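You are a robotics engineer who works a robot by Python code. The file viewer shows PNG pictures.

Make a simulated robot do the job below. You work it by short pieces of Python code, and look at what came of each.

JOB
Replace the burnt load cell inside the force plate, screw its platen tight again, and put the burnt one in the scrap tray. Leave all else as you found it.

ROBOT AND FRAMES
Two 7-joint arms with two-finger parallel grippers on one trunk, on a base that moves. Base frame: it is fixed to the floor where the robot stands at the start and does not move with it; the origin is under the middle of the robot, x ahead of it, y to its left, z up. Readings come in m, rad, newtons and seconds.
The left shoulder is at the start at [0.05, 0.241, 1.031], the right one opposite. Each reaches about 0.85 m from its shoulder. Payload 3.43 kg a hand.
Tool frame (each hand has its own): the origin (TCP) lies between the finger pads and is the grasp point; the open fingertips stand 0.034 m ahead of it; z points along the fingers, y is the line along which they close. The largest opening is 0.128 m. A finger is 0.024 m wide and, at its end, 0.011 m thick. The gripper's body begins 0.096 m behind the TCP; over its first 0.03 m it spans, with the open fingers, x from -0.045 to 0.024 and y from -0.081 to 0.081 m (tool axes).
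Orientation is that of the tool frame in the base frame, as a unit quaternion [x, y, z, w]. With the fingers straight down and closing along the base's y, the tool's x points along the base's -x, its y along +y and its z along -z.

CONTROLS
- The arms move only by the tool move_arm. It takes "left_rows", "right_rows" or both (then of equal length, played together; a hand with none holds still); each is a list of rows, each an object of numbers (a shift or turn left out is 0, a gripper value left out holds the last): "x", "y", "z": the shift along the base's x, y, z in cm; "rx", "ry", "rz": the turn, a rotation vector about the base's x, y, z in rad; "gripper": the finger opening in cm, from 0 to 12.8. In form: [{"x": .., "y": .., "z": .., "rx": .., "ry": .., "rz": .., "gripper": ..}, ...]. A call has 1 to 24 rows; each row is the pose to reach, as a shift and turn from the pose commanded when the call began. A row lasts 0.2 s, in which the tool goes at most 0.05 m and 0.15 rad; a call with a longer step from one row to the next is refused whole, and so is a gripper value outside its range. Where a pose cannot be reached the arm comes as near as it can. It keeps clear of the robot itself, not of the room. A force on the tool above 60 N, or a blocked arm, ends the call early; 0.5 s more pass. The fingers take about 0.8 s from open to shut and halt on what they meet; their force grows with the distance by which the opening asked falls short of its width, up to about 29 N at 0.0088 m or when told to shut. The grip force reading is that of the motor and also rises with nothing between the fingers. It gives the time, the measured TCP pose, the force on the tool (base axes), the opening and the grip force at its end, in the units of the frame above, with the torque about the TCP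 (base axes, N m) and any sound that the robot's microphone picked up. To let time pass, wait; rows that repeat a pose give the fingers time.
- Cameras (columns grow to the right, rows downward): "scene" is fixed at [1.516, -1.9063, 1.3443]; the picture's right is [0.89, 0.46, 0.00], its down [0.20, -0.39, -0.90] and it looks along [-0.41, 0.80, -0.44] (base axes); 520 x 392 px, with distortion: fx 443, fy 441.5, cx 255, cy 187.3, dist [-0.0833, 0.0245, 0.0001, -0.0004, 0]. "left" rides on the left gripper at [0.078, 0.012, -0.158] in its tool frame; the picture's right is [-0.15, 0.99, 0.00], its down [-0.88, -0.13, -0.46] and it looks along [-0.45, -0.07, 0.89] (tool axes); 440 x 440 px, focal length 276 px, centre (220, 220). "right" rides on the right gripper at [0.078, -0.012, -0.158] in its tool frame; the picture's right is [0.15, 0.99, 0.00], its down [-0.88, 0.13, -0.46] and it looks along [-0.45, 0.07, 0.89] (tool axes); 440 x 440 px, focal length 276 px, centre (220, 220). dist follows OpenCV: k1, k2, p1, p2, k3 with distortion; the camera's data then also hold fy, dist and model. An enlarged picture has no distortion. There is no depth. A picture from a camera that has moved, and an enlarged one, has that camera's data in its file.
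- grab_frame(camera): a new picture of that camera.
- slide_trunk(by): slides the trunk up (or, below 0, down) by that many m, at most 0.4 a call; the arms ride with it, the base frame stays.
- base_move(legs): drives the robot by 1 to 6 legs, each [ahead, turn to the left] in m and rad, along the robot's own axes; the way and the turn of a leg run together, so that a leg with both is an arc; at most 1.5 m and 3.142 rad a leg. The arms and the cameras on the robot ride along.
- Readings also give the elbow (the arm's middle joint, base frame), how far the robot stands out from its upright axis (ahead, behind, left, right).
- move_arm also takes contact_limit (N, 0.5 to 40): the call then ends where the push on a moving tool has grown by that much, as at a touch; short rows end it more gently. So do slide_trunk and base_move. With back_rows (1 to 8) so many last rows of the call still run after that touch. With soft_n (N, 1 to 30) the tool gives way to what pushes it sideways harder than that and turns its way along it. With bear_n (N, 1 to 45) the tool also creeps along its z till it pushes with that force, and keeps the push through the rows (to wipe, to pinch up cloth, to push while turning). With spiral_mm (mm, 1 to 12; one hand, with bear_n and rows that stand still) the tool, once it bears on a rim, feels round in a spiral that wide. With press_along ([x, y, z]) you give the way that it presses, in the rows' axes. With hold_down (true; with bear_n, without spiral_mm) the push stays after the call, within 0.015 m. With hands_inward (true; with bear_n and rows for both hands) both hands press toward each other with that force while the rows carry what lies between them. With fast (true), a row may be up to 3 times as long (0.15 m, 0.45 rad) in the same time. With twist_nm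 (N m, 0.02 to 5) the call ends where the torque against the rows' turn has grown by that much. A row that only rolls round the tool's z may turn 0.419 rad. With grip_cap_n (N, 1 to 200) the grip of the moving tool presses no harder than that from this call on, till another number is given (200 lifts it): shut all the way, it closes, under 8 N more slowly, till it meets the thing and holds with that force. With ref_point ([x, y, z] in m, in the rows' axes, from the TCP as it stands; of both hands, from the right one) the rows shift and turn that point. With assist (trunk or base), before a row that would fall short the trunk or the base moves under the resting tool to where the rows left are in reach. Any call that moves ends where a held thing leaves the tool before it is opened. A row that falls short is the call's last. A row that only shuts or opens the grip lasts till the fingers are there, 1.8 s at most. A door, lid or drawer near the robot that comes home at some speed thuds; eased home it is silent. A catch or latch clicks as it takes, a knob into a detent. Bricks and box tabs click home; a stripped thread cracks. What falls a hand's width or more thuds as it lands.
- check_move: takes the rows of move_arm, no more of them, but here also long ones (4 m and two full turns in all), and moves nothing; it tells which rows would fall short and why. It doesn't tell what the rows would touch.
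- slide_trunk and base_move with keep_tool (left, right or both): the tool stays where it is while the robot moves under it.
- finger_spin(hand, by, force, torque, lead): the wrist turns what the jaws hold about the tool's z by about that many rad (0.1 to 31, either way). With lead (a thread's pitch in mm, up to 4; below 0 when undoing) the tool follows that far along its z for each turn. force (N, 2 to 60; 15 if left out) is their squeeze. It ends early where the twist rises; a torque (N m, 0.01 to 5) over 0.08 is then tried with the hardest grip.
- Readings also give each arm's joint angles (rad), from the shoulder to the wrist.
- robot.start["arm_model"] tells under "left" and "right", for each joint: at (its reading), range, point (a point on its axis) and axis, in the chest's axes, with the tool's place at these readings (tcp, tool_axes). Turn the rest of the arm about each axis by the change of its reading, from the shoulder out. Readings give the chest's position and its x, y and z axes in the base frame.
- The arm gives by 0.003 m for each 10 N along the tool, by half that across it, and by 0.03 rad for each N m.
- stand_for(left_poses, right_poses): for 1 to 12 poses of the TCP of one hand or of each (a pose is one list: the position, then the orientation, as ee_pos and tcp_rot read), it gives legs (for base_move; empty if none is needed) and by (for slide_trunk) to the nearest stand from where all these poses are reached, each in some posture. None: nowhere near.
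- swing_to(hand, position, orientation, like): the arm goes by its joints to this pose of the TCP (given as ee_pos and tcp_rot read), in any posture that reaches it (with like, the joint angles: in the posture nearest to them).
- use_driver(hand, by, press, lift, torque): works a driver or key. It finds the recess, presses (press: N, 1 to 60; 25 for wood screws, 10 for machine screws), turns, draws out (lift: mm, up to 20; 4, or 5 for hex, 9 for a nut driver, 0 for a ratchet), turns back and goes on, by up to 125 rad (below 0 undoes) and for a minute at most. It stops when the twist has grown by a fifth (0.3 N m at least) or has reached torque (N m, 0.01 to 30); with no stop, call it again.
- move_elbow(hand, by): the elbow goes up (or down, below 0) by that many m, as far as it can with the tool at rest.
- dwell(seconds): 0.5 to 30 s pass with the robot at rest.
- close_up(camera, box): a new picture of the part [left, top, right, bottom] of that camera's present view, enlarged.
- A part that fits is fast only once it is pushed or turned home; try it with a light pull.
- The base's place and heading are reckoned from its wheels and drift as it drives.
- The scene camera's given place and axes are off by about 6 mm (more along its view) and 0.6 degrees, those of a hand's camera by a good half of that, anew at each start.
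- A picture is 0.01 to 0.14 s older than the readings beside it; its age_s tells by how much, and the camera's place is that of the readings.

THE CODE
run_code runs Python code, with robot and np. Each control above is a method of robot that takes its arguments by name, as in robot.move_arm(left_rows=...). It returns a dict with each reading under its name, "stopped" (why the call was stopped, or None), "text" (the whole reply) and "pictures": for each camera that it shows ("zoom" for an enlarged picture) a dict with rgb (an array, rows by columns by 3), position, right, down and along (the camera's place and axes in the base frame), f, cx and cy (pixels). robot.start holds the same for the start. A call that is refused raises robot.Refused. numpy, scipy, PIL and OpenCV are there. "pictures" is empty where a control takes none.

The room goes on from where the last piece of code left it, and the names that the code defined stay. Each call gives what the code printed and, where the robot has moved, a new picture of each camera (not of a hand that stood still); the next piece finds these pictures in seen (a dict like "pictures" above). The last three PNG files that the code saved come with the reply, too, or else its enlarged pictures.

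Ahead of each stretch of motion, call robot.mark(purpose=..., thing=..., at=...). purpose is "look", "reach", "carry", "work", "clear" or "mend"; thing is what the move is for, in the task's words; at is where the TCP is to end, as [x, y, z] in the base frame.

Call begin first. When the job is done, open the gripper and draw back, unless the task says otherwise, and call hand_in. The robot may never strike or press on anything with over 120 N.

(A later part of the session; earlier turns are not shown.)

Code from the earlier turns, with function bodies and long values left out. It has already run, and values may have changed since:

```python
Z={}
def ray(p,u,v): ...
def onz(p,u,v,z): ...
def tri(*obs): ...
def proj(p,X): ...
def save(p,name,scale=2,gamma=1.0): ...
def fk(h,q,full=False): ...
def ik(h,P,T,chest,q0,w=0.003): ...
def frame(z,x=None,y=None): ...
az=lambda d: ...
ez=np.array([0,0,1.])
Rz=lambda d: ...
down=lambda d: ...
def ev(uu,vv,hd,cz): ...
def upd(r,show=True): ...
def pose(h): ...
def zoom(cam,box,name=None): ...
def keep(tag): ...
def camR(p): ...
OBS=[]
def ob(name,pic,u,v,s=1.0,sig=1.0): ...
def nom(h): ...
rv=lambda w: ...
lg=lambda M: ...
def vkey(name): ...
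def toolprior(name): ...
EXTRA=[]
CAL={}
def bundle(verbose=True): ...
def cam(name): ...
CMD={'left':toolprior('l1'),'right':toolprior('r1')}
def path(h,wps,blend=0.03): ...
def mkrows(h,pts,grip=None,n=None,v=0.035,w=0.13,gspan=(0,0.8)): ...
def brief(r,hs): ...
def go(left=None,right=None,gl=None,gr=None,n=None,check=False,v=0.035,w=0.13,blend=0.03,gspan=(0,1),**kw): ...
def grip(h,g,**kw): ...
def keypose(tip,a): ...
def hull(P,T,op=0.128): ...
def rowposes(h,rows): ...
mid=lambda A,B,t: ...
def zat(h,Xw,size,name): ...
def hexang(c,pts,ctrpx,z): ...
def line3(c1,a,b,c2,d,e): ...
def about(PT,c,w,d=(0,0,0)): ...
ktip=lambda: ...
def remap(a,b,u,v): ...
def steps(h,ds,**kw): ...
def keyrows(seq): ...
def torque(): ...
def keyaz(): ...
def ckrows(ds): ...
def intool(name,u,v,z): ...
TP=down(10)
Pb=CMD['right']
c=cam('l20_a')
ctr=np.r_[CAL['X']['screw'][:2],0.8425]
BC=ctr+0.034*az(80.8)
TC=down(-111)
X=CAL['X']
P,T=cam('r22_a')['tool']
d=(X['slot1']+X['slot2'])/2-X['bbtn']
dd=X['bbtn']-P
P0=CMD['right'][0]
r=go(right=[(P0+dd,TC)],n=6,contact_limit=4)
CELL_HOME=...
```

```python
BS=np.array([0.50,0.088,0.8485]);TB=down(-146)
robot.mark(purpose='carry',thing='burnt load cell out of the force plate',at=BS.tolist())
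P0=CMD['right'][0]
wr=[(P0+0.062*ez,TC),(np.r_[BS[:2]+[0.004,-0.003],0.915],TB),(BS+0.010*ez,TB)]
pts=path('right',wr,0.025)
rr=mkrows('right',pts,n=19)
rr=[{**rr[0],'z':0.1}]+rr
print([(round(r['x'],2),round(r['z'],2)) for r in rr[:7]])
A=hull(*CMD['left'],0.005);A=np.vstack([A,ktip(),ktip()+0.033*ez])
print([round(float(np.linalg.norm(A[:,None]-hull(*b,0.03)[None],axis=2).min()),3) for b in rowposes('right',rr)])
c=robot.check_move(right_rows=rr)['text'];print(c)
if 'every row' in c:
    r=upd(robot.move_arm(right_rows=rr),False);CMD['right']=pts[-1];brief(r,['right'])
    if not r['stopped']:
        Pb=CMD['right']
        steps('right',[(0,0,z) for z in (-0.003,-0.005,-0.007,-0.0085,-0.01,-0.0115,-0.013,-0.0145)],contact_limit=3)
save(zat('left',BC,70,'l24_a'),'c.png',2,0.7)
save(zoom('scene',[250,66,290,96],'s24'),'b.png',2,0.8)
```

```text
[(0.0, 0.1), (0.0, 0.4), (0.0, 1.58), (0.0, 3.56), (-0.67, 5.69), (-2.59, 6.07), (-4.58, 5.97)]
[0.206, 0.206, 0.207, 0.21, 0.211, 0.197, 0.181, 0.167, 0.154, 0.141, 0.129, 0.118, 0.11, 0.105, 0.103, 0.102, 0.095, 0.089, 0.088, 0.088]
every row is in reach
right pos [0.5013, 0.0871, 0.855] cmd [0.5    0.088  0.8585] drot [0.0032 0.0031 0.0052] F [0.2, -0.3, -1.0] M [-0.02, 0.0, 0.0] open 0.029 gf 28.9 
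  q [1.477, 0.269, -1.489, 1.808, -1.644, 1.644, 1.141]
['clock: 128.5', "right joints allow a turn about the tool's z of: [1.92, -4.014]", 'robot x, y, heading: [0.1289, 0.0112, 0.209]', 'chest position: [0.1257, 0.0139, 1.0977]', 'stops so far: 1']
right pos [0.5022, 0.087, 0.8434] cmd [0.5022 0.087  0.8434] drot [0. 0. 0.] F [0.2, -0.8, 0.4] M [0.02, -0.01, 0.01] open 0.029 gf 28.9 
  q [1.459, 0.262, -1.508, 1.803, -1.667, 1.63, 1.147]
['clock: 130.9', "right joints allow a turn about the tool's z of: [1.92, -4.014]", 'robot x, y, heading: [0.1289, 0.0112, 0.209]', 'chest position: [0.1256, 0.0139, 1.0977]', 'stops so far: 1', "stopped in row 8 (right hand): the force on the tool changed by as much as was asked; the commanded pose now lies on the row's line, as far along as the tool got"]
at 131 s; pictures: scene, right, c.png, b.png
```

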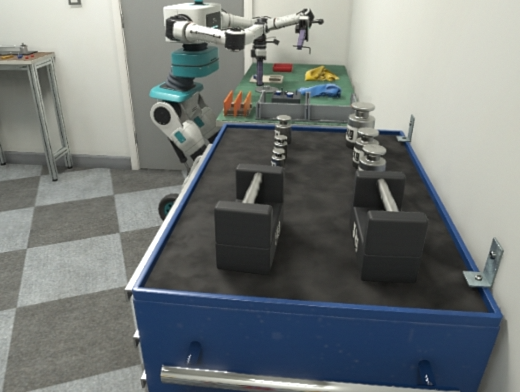

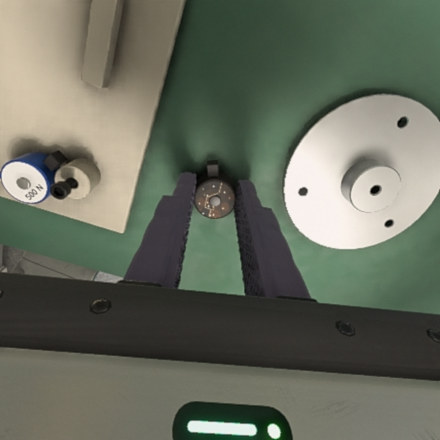

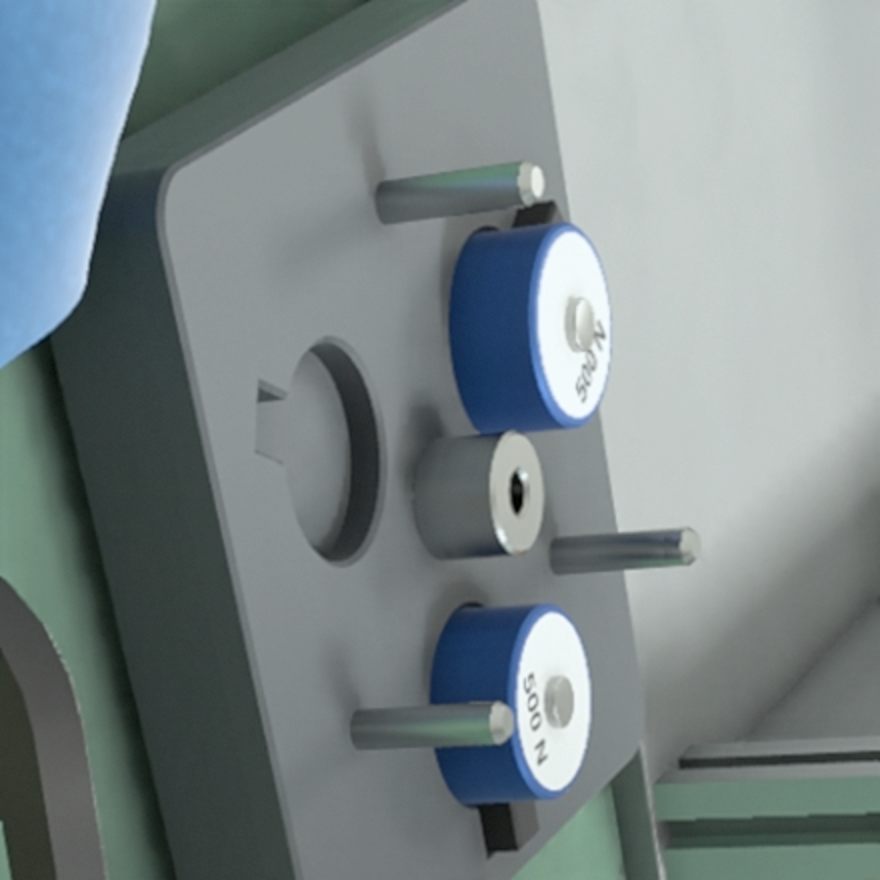

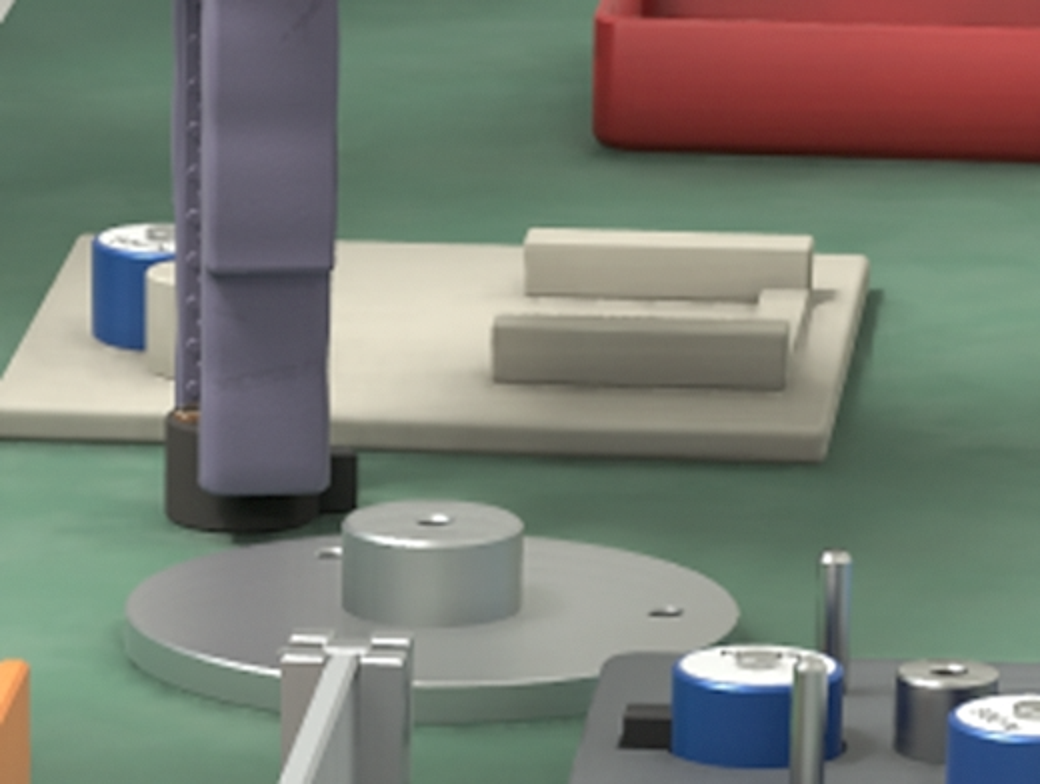

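```python
bundle(False);X=CAL['X'];NC=X['btn'].copy();zl=X['lug1'][2]
for n,s,a,b in [('l_cell',1,(211,275),(247,277)),('l2_c',2,(243,401),(187,493)),('l1_cell',1.5,(337,404),(388,420))]:
    c=cam(n);A=onz(c,a[0]/s,a[1]/s,zl);B=onz(c,b[0]/s,b[1]/s,zl);o=[o for o in OBS if o[0]=='btn' and o[1]==n][0];m=onz(c,o[2],o[3],NC[2]);d=(A+B)/2-m
    print(n,np.degrees(np.arctan2(d[1],d[0])),np.linalg.norm(d[:2]),np.linalg.norm(A-B),m)
zat('right',np.r_[0.501,0.087,0.82],90,'r24_a');BURNT=cam('r24_a')['tool']
CMD['right']=(np.r_[Pb[0][:2],0.8462],TB)
robot.mark(purpose='clear',thing='burnt load cell',at=[0.5,0.088,0.89])
grip('right',4.0)
TN=down(-12.5-12+180)
robot.mark(purpose='reach',thing='new load cell',at=[NC[0],NC[1],0.853])
P0=CMD['right'][0]
go(right=[(P0+0.058*ez,down(-149)),(np.r_[NC[:2]+[-0.001,0.001],0.898],TN)],blend=0.03)
save(zat('right',NC+[0.008,-0.005,0],110,'r25_a'),'a.png',2,0.8)
save(zoom('scene',[246,62,270,86],'s25'),'b.png',2,0.8)
```

```text
l_cell -12.755651477346463 0.023214232812229833 0.007863989197991262 [0.4313 0.1876 0.8307]
l2_c -12.468912071280464 0.02273033609229726 0.007740757453157011 [0.4315 0.1875 0.8307]
l1_cell -12.524740291532462 0.022832760575021455 0.00782096642053687 [0.4315 0.1875 0.8307]
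right pos [0.5022, 0.087, 0.8434] cmd [0.5    0.088  0.8462] drot [-0.0025  0.0013  0.0014] F [0.8, 0.1, 0.4] M [0.0, 0.0, 0.02] open 0.0399 gf 0.2 
  q [1.459, 0.262, -1.508, 1.803, -1.667, 1.63, 1.147]
['clock: 131.6', "right joints allow a turn about the tool's z of: [1.92, -4.014]", 'robot x, y, heading: [0.1289, 0.0112, 0.209]', 'chest position: [0.1256, 0.0139, 1.0977]', 'stops so far: 1']
right pos [0.4322, 0.1878, 0.8947] cmd [0.4305 0.1885 0.898 ] drot [-0.0024 -0.0015  0.0046] F [0.2, 1.3, -0.3] M [0.0, 0.01, 0.01] open 0.0399 gf 0.0 
  q [1.56, -0.105, -1.457, 1.607, -1.58, 1.688, 2.34]
['clock: 134.3', "right joints allow a turn about the tool's z of: [0.698, -5.236]", 'robot x, y, heading: [0.1289, 0.0112, 0.209]', 'chest position: [0.1256, 0.0139, 1.0977]', 'stops so far: 1']
at 134 s; pictures: scene, right, a.png, b.png
```

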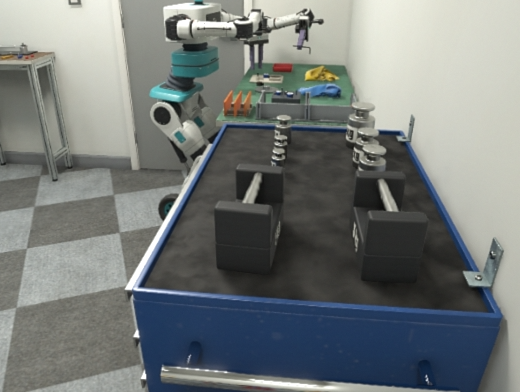

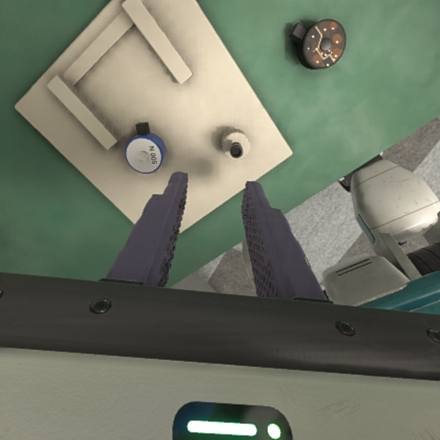

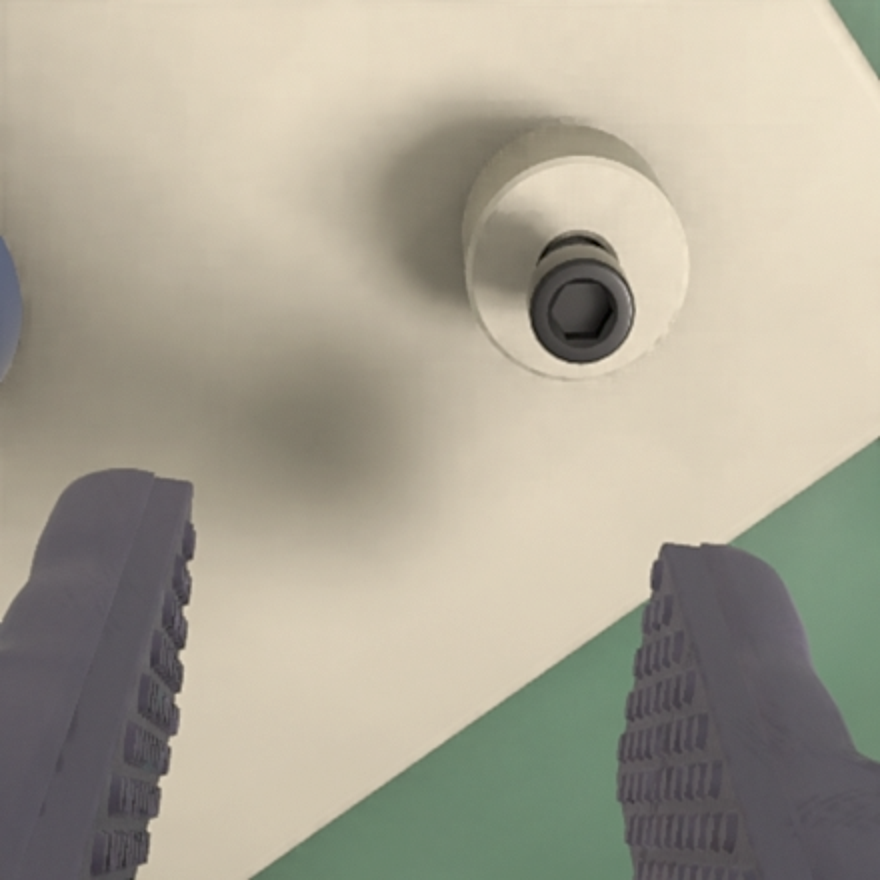

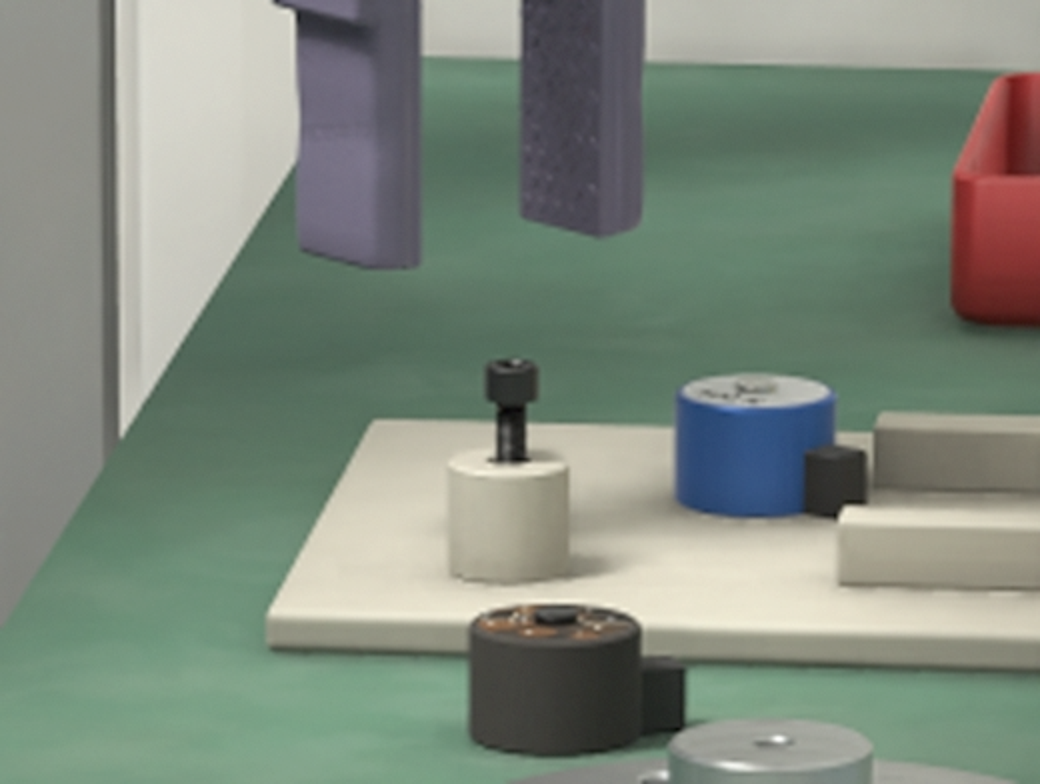

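```python
keep('25')
p=zoom('right',[95,100,195,200],'r25_b');save(p,'a.png',2,0.7)
c=cam('r25');print(onz(c,145,154,0.8307),'rails',proj(c,[X[k] for k in('ra1','ra2','rb1','rb2')]),'holder',proj(c,X['holder']),'burnt',onz(c,326,46,0.8225))
save(zoom('scene',[210,45,360,135],'s25b'),'b.png',2,0.9)
```

```text
[0.4669 0.2347 0.8307] rails [[192.0292  74.0298]
 [180.3593  84.4897]
 [116.5889 141.0255]
 [107.3365 149.4345]] holder [236.1356 147.0138] burnt [0.4988 0.0869 0.8225]
at 134 s; pictures: a.png, b.png
```

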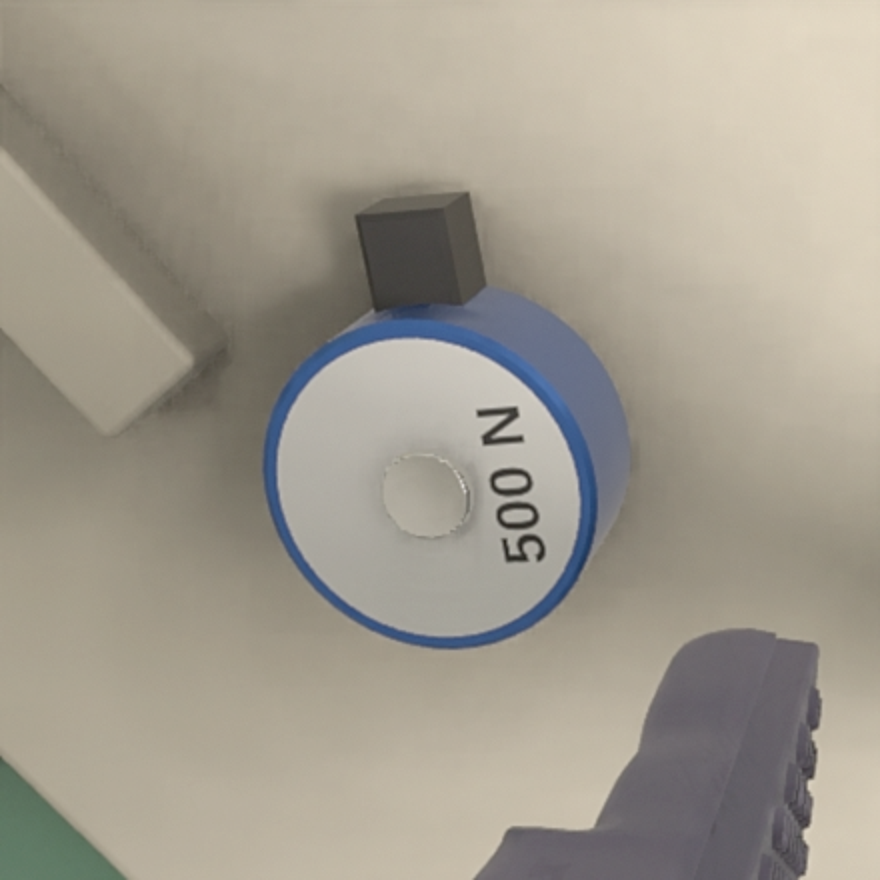

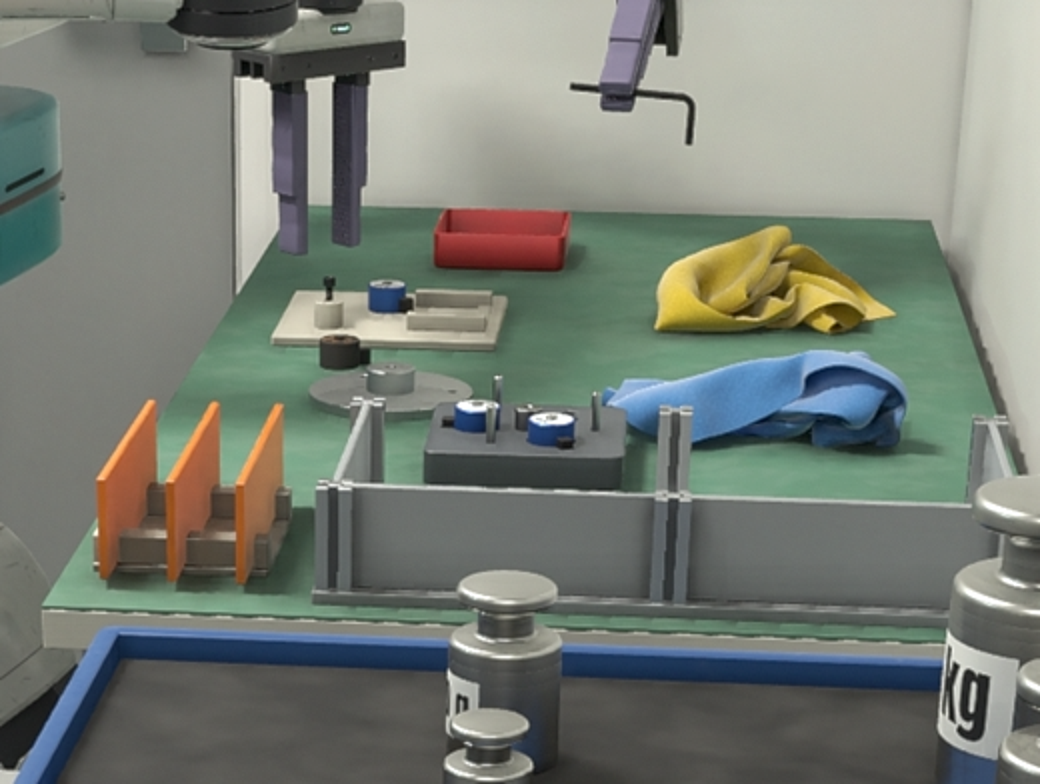

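```python
c=cam('r25_b');NC=onz(c,424/2,495/2,0.8307);A=onz(c,357/2,215/2,zl);B=onz(c,442/2,208/2,zl);d=(A+B)/2-NC;la=np.degrees(np.arctan2(d[1],d[0]));print(NC,la,np.linalg.norm(d[:2]))
P,T=c['tool'];off=CMD['right'][0]-P;print('off',off)
TN=down(la-12+180);PN=np.r_[NC[:2],0.872]+off
A=hull(*CMD['left'],0.005);A=np.vstack([A,ktip(),CMD['left'][0]+CMD['left'][1]@[-0.036,0,0.026]])
print('gap',np.linalg.norm(A[:,None]-hull(PN,TN,0.04)[None],axis=2).min())
robot.mark(purpose='reach',thing='new load cell',at=[NC[0],NC[1],0.8555])
go(right=[(PN+[-0.003,-0.004,0.018],TN),(PN,TN)],blend=0.02,n=6)
save(zat('right',NC+[0.005,0,-0.004],130,'r26_a'),'a.png',2,0.8)
save(zoom('scene',[252,62,276,86],'s26'),'b.png',2,0.8)
```

```text
[0.4656 0.2368 0.8307] -11.482724194005277 0.022675869871672433
off [-0.0009  0.0007  0.0032]
gap 0.0466088517475915
right pos [0.4658, 0.2361, 0.8728] cmd [0.4647 0.2375 0.8752] drot [-0.002   0.0004 -0.0049] F [0.0, 0.0, -0.3] M [0.03, 0.01, 0.03] open 0.0399 gf 0.1 
  q [1.541, -0.239, -1.501, 1.297, -1.62, 1.641, 2.152]
['clock: 136.0', "right joints allow a turn about the tool's z of: [0.873, -5.061]", 'robot x, y, heading: [0.1289, 0.0112, 0.209]', 'chest position: [0.1256, 0.0139, 1.0977]', 'stops so far: 1']
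at 136 s; pictures: scene, right, a.png, b.png
```

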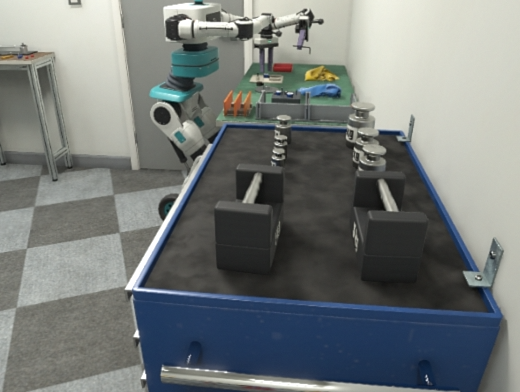

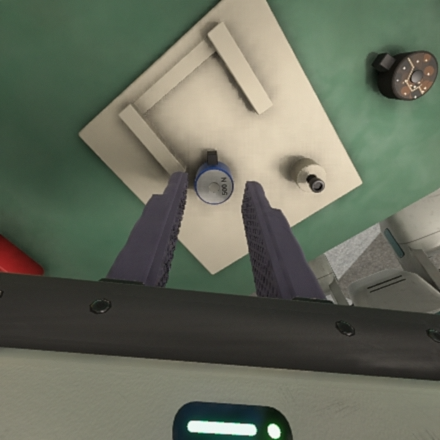

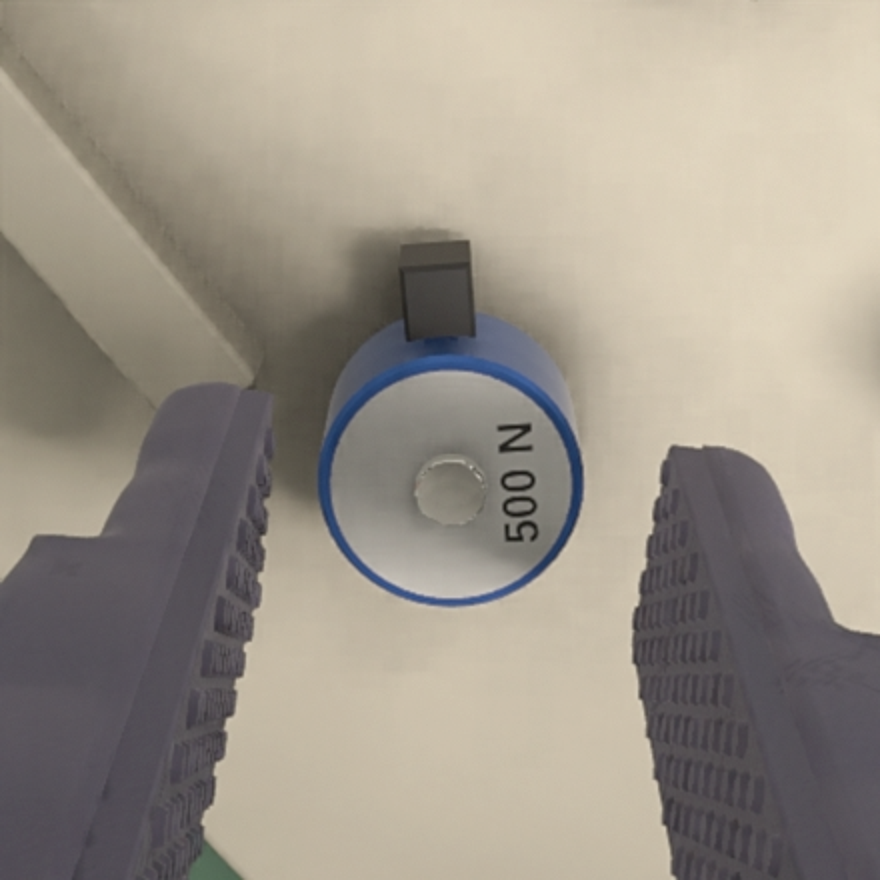

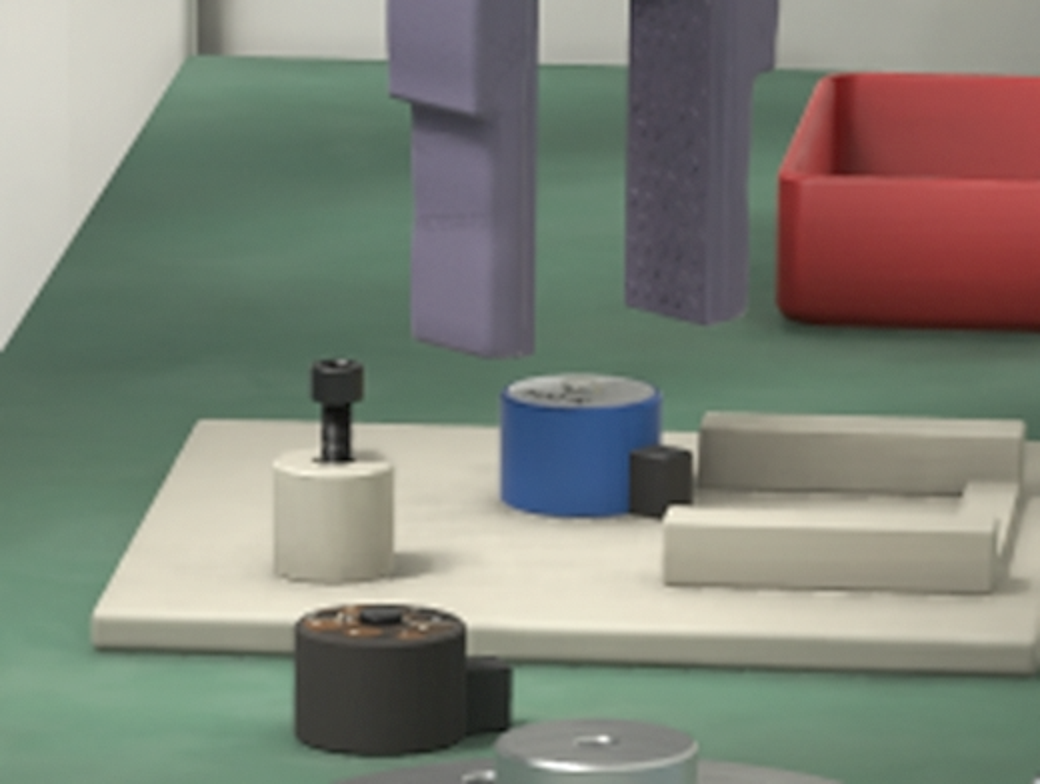

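```python
def circ_tool(name,l,r,dia):
    zs=np.linspace(0.0,0.09,901);w=[np.linalg.norm(intool(name,*l,z)-intool(name,*r,z)) for z in zs[::100]]
    z=np.interp(dia,w,zs[::100]);return (intool(name,*l,z)+intool(name,*r,z))/2
print('burnt',circ_tool('r23_a',(252,515),(662,515),0.0298),'new',circ_tool('r26_a',(318,480),(584,480),0.0298))
c=cam('r26_a');P,T=c['tool'];NC=onz(c,451/2,491/2,0.8307);print(P,NC,T.T@(NC-P))
dd=NC-P;dd[2]=0.8553-P[2]
r=go(right=[(CMD['right'][0]+dd,TN)],n=4,contact_limit=3)
if not r['stopped']: grip('right',0)
Z['r27_a']=zoom('right',[168.5,146,258.5,236]);save(Z['r27_a'],'a.png',2,0.7)
save(zoom('scene',[252,62,276,86],'s27'),'b.png',2,0.8)
print([remap('r23_a','r27_a',*a) for a in [(456,531),(378,182),(486,177)]])
```

```text
burnt [-0.0035  0.0003  0.0286] new [ 0.0005 -0.0009  0.0456]
[0.4653 0.2363 0.8733] [0.4659 0.2369 0.8307] [ 0.0003 -0.0009  0.0426]
right pos [0.4655, 0.2383, 0.8541] cmd [0.4654 0.2381 0.8573] drot [-0.002   0.0004 -0.0049] F [-0.1, 0.7, -0.3] M [0.06, -0.05, -0.01] open 0.0399 gf 0.1 
  q [1.511, -0.241, -1.529, 1.286, -1.641, 1.611, 2.145]
['clock: 137.4', "right joints allow a turn about the tool's z of: [0.873, -5.061]", 'robot x, y, heading: [0.1289, 0.0112, 0.209]', 'chest position: [0.1257, 0.0139, 1.0977]', 'stops so far: 1']
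right pos [0.4655, 0.2382, 0.8541] cmd [0.4654 0.2381 0.8573] drot [-0.0004 -0.002   0.0029] F [-0.1, -1.1, 0.5] M [0.01, -0.01, -0.02] open 0.029 gf 28.7 
  q [1.511, -0.241, -1.529, 1.286, -1.641, 1.609, 2.138]
['clock: 138.2', "right joints allow a turn about the tool's z of: [0.873, -5.061]", 'robot x, y, heading: [0.1289, 0.0112, 0.209]', 'chest position: [0.1256, 0.0139, 1.0977]', 'stops so far: 1']
[(455.0, 540.8000000000001), (377.0, 191.80000000000007), (485.0, 186.80000000000007)]
at 138 s; pictures: scene, right, a.png, b.png
```

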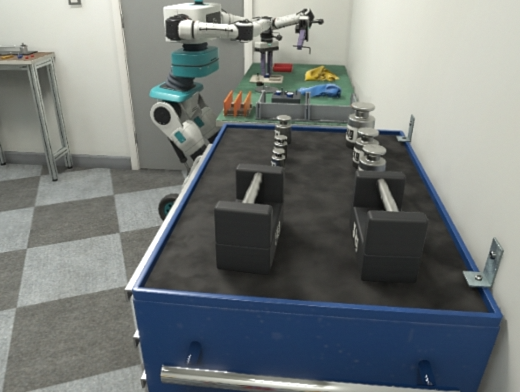

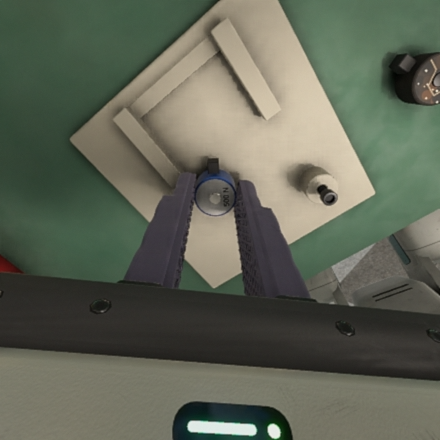

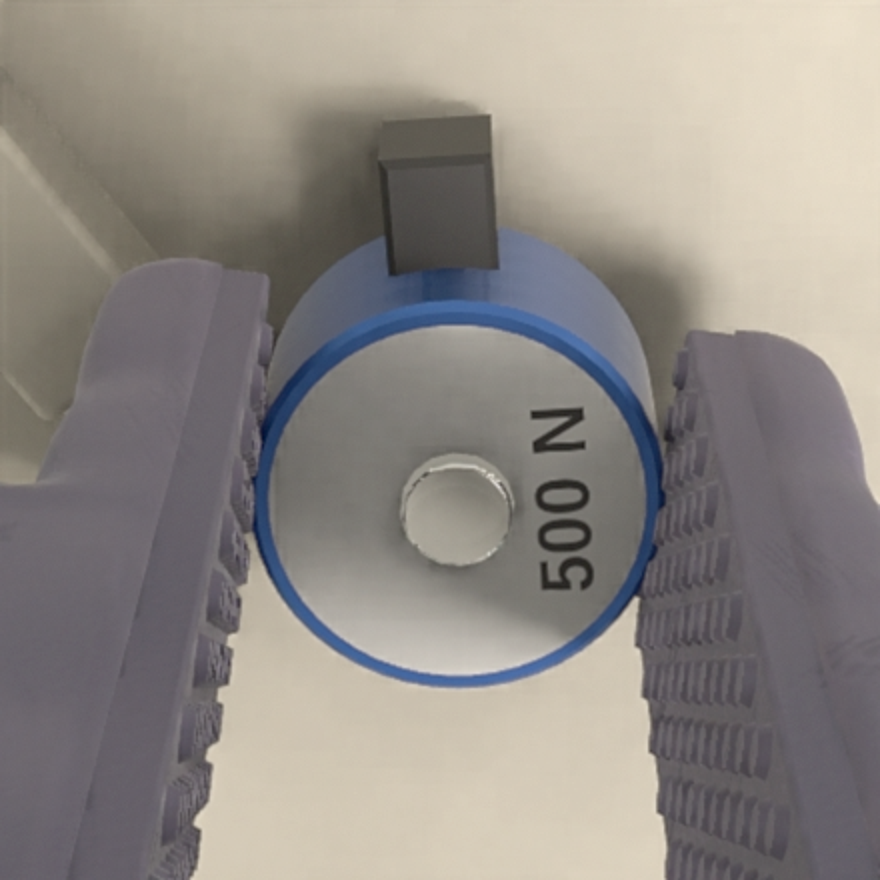

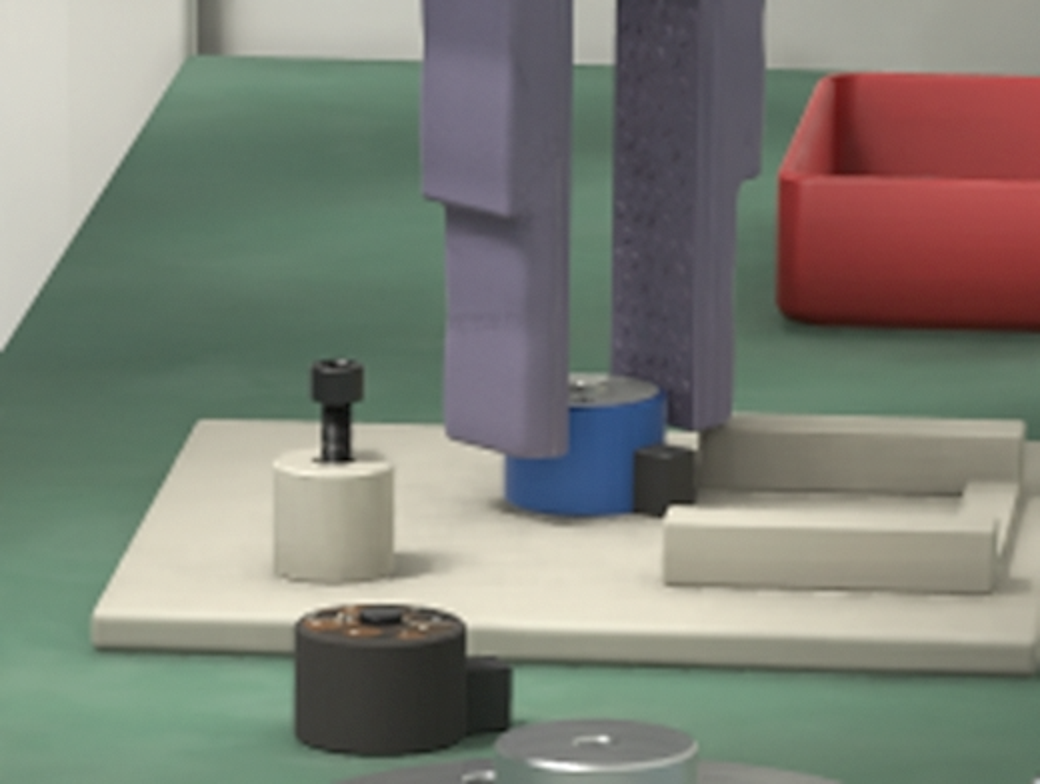

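```python
robot.mark(purpose='carry',thing='new load cell into the force plate',at=CELL_HOME[0].tolist())
P0=CMD['right'][0];PH=CELL_HOME[0]-TC[:,0]*0.001
go(right=[(P0+0.06*ez,TN),(PH+0.058*ez,TC),(PH+0.014*ez,TC)],blend=0.022)
Z['r28_a']=zoom('right',[168.5,140,258.5,230]);save(Z['r28_a'],'a.png',2,0.6)
save(zat('left',np.r_[X['bbtn'][:2],0.832],42,'l28_a'),'c.png',2,0.6)
```

```text
right pos [0.7367, -0.0694, 0.8753] cmd [ 0.7373 -0.0675  0.8785] drot [-0.0022 -0.0039  0.0011] F [-0.7, -0.1, 0.0] M [0.01, 0.02, -0.02] open 0.029 gf 29.2 
  q [1.536, 0.496, -1.459, 1.157, -1.644, 1.648, -0.342]
['clock: 142.2', "right joints allow a turn about the tool's z of: [3.316, -2.618]", 'robot x, y, heading: [0.1289, 0.0112, 0.209]', 'chest position: [0.1257, 0.0139, 1.0977]', 'stops so far: 1']
at 142 s; pictures: scene, right, a.png, c.png
```

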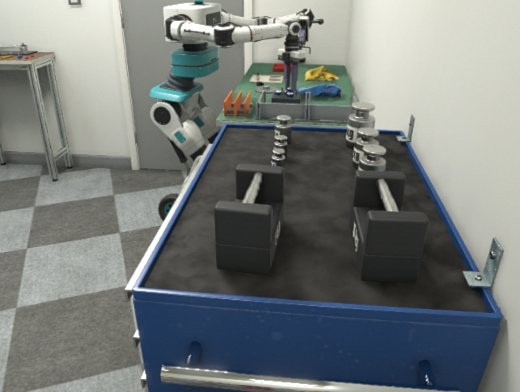

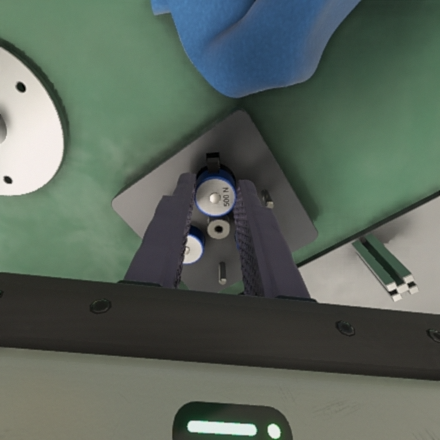

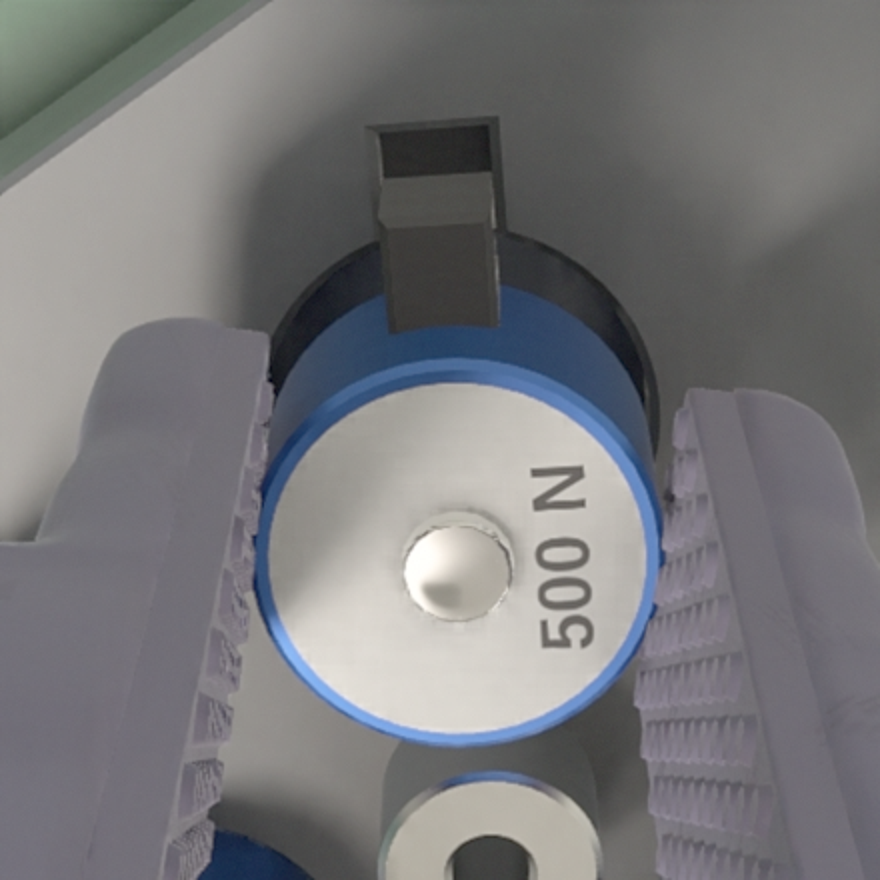

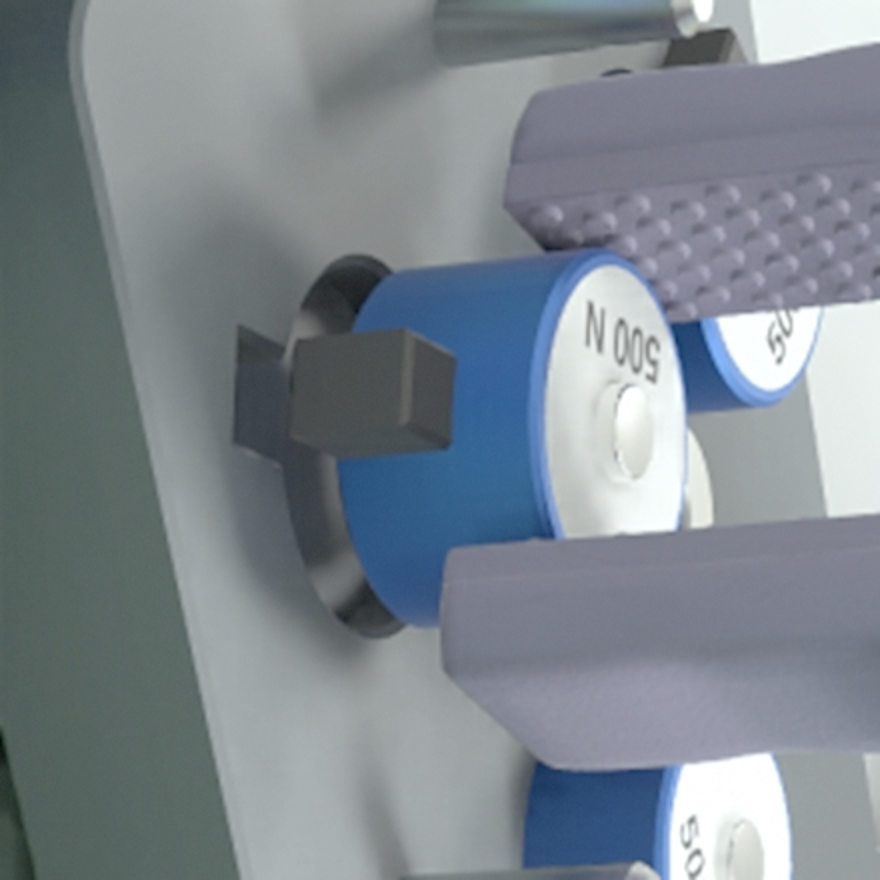

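```python
cr,cl=cam('r28_a'),cam('l28_a')
t2=lambda a,b:tri((cr,a[0]/2,a[1]/2),(cl,b[0]/2,b[1]/2))[0]
l1,l2=t2((383,179),(293,437)),t2((491,172),(296,339));s1,s2=t2((365,127),(234,443)),t2((499,117),(237,323));bt=t2((457,574),(634,432))
sm=(s1+s2)/2;lm=(l1+l2)/2;pc=sm-0.0237*az(80.8)
print('lug-slot',lm-sm,'btn-pocket',bt-pc,'lug az',np.degrees(np.arctan2(*(lm-bt)[1::-1])),np.linalg.norm((lm-bt)[:2]),'pocket',pc)
```

```text
lug-slot [-0.0004 -0.003   0.004 ] btn-pocket [-0.0007 -0.0025  0.025 ] lug az 80.10062715700494 0.023255029306017472 pocket [ 0.7378 -0.0688  0.8245]
at 142 s; pictures: none, as the robot has not moved
```

```python
Pb=CMD['right']
steps('right',[(0.0007*a,0.0025*a,z,0,0,0.012*a) for a,z in [(0.6,0),(1,-0.0005),(1,-0.002),(1,-0.0035),(1,-0.005),(1,-0.0065),(1,-0.008),(1,-0.0095),(1,-0.011),(1,-0.012),(1,-0.013)]],contact_limit=6)
Z['r29_a']=zoom('right',[168.5,140,258.5,230]);save(Z['r29_a'],'a.png',2,0.6)
save(zat('left',BC,70,'l29_a'),'c.png',2,0.7)
```

```text
right pos [0.7387, -0.0675, 0.8703] cmd [ 0.7387 -0.0675  0.8703] drot [0. 0. 0.] F [-2.4, -1.4, 0.3] M [-0.07, 0.1, 0.0] open 0.029 gf 29.3 
  q [1.527, 0.487, -1.459, 1.138, -1.641, 1.639, -0.36]
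['clock: 144.6', "right joints allow a turn about the tool's z of: [3.316, -2.618]", 'robot x, y, heading: [0.1289, 0.0112, 0.209]', 'chest position: [0.1254, 0.0138, 1.0977]', 'stops so far: 1', "stopped in row 9 (right hand): the force on the tool changed by as much as was asked; the commanded pose now lies on the row's line, as far along as the tool got"]
at 145 s; pictures: scene, right, a.png, c.png
```

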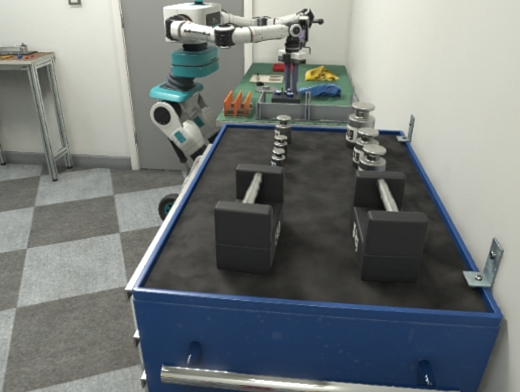

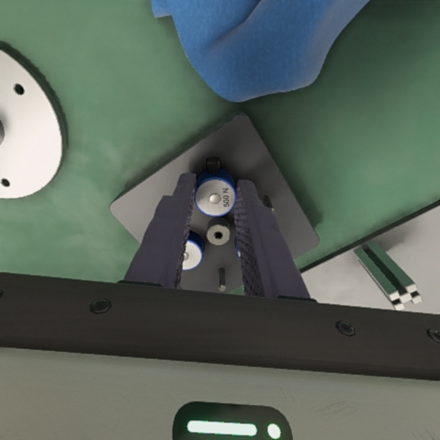

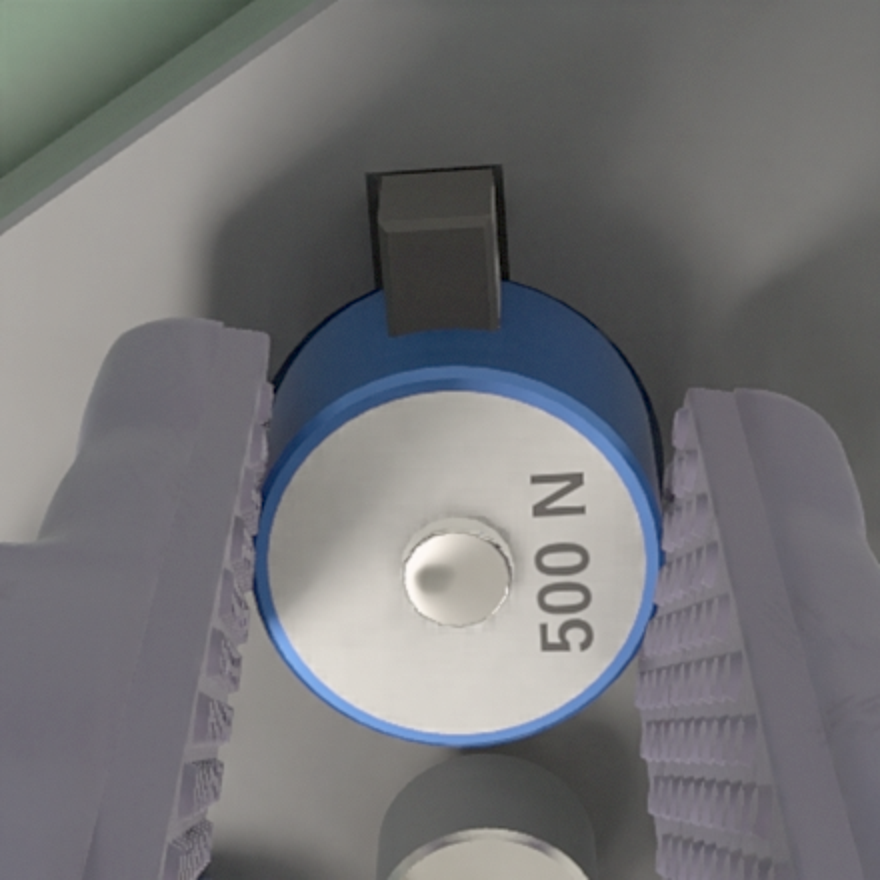

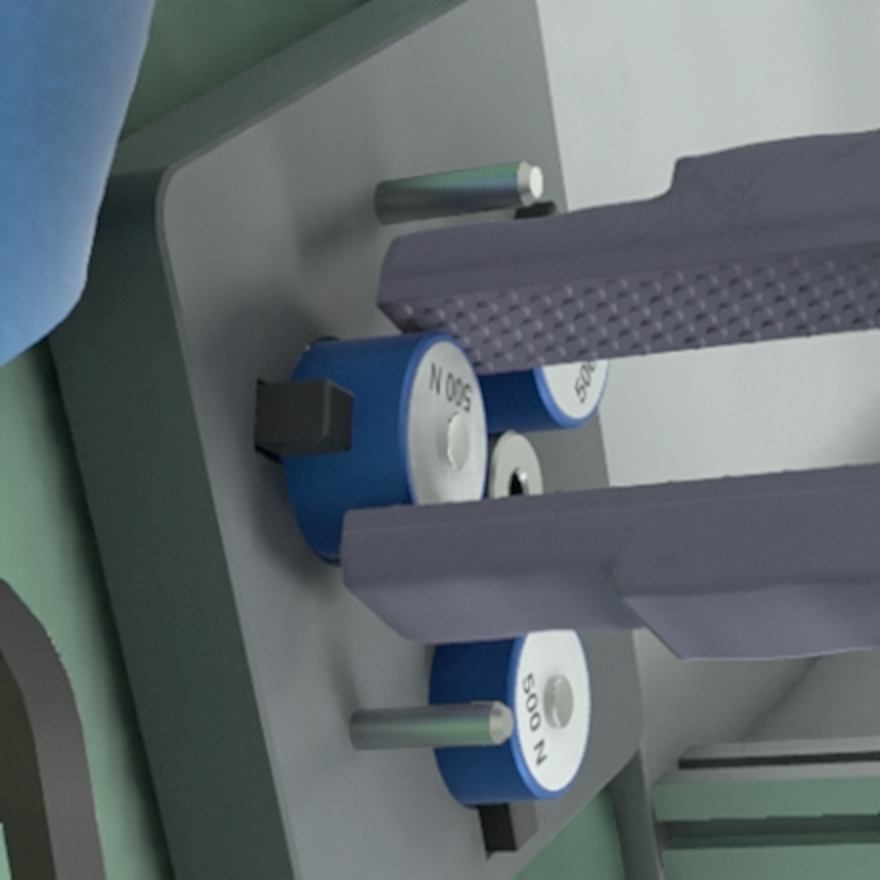

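```python
cr,cl=cam('r29_a'),cam('l29_a')
s1,s2=t2((366,173),(256,452)),t2((502,164),(258,380));bt=t2((457,580),(458,441));pc=(s1+s2)/2-0.0237*az(80.8);print(bt-pc)
steps('right',[(-0.0006*a,-0.0007*a,z) for a,z in [(1,0),(1,-0.001),(1,-0.002),(1,-0.003),(1,-0.004),(1,-0.005),(1,-0.006),(1,-0.007),(1,-0.008)]],contact_limit=6)
Z['r30_a']=zoom('right',[168.5,140,258.5,230]);save(Z['r30_a'],'a.png',2,0.6)
save(zat('left',BC,70,'l30_a'),'c.png',2,0.7)
```

```text
[ 0.0001 -0.001   0.0197]
right pos [0.7385, -0.0674, 0.8702] cmd [ 0.7385 -0.0674  0.8702] drot [0. 0. 0.] F [0.9, -2.6, 1.0] M [-0.02, -0.03, 0.0] open 0.029 gf 29.2 
  q [1.527, 0.49, -1.459, 1.148, -1.644, 1.637, -0.354]
['clock: 146.3', "right joints allow a turn about the tool's z of: [3.316, -2.618]", 'robot x, y, heading: [0.129, 0.0112, 0.209]', 'chest position: [0.1256, 0.0138, 1.0976]', 'stops so far: 1', "stopped in row 6 (right hand): the force on the tool changed by as much as was asked; the commanded pose now lies on the row's line, as far along as the tool got"]
at 146 s; pictures: scene, a.png, c.png
```

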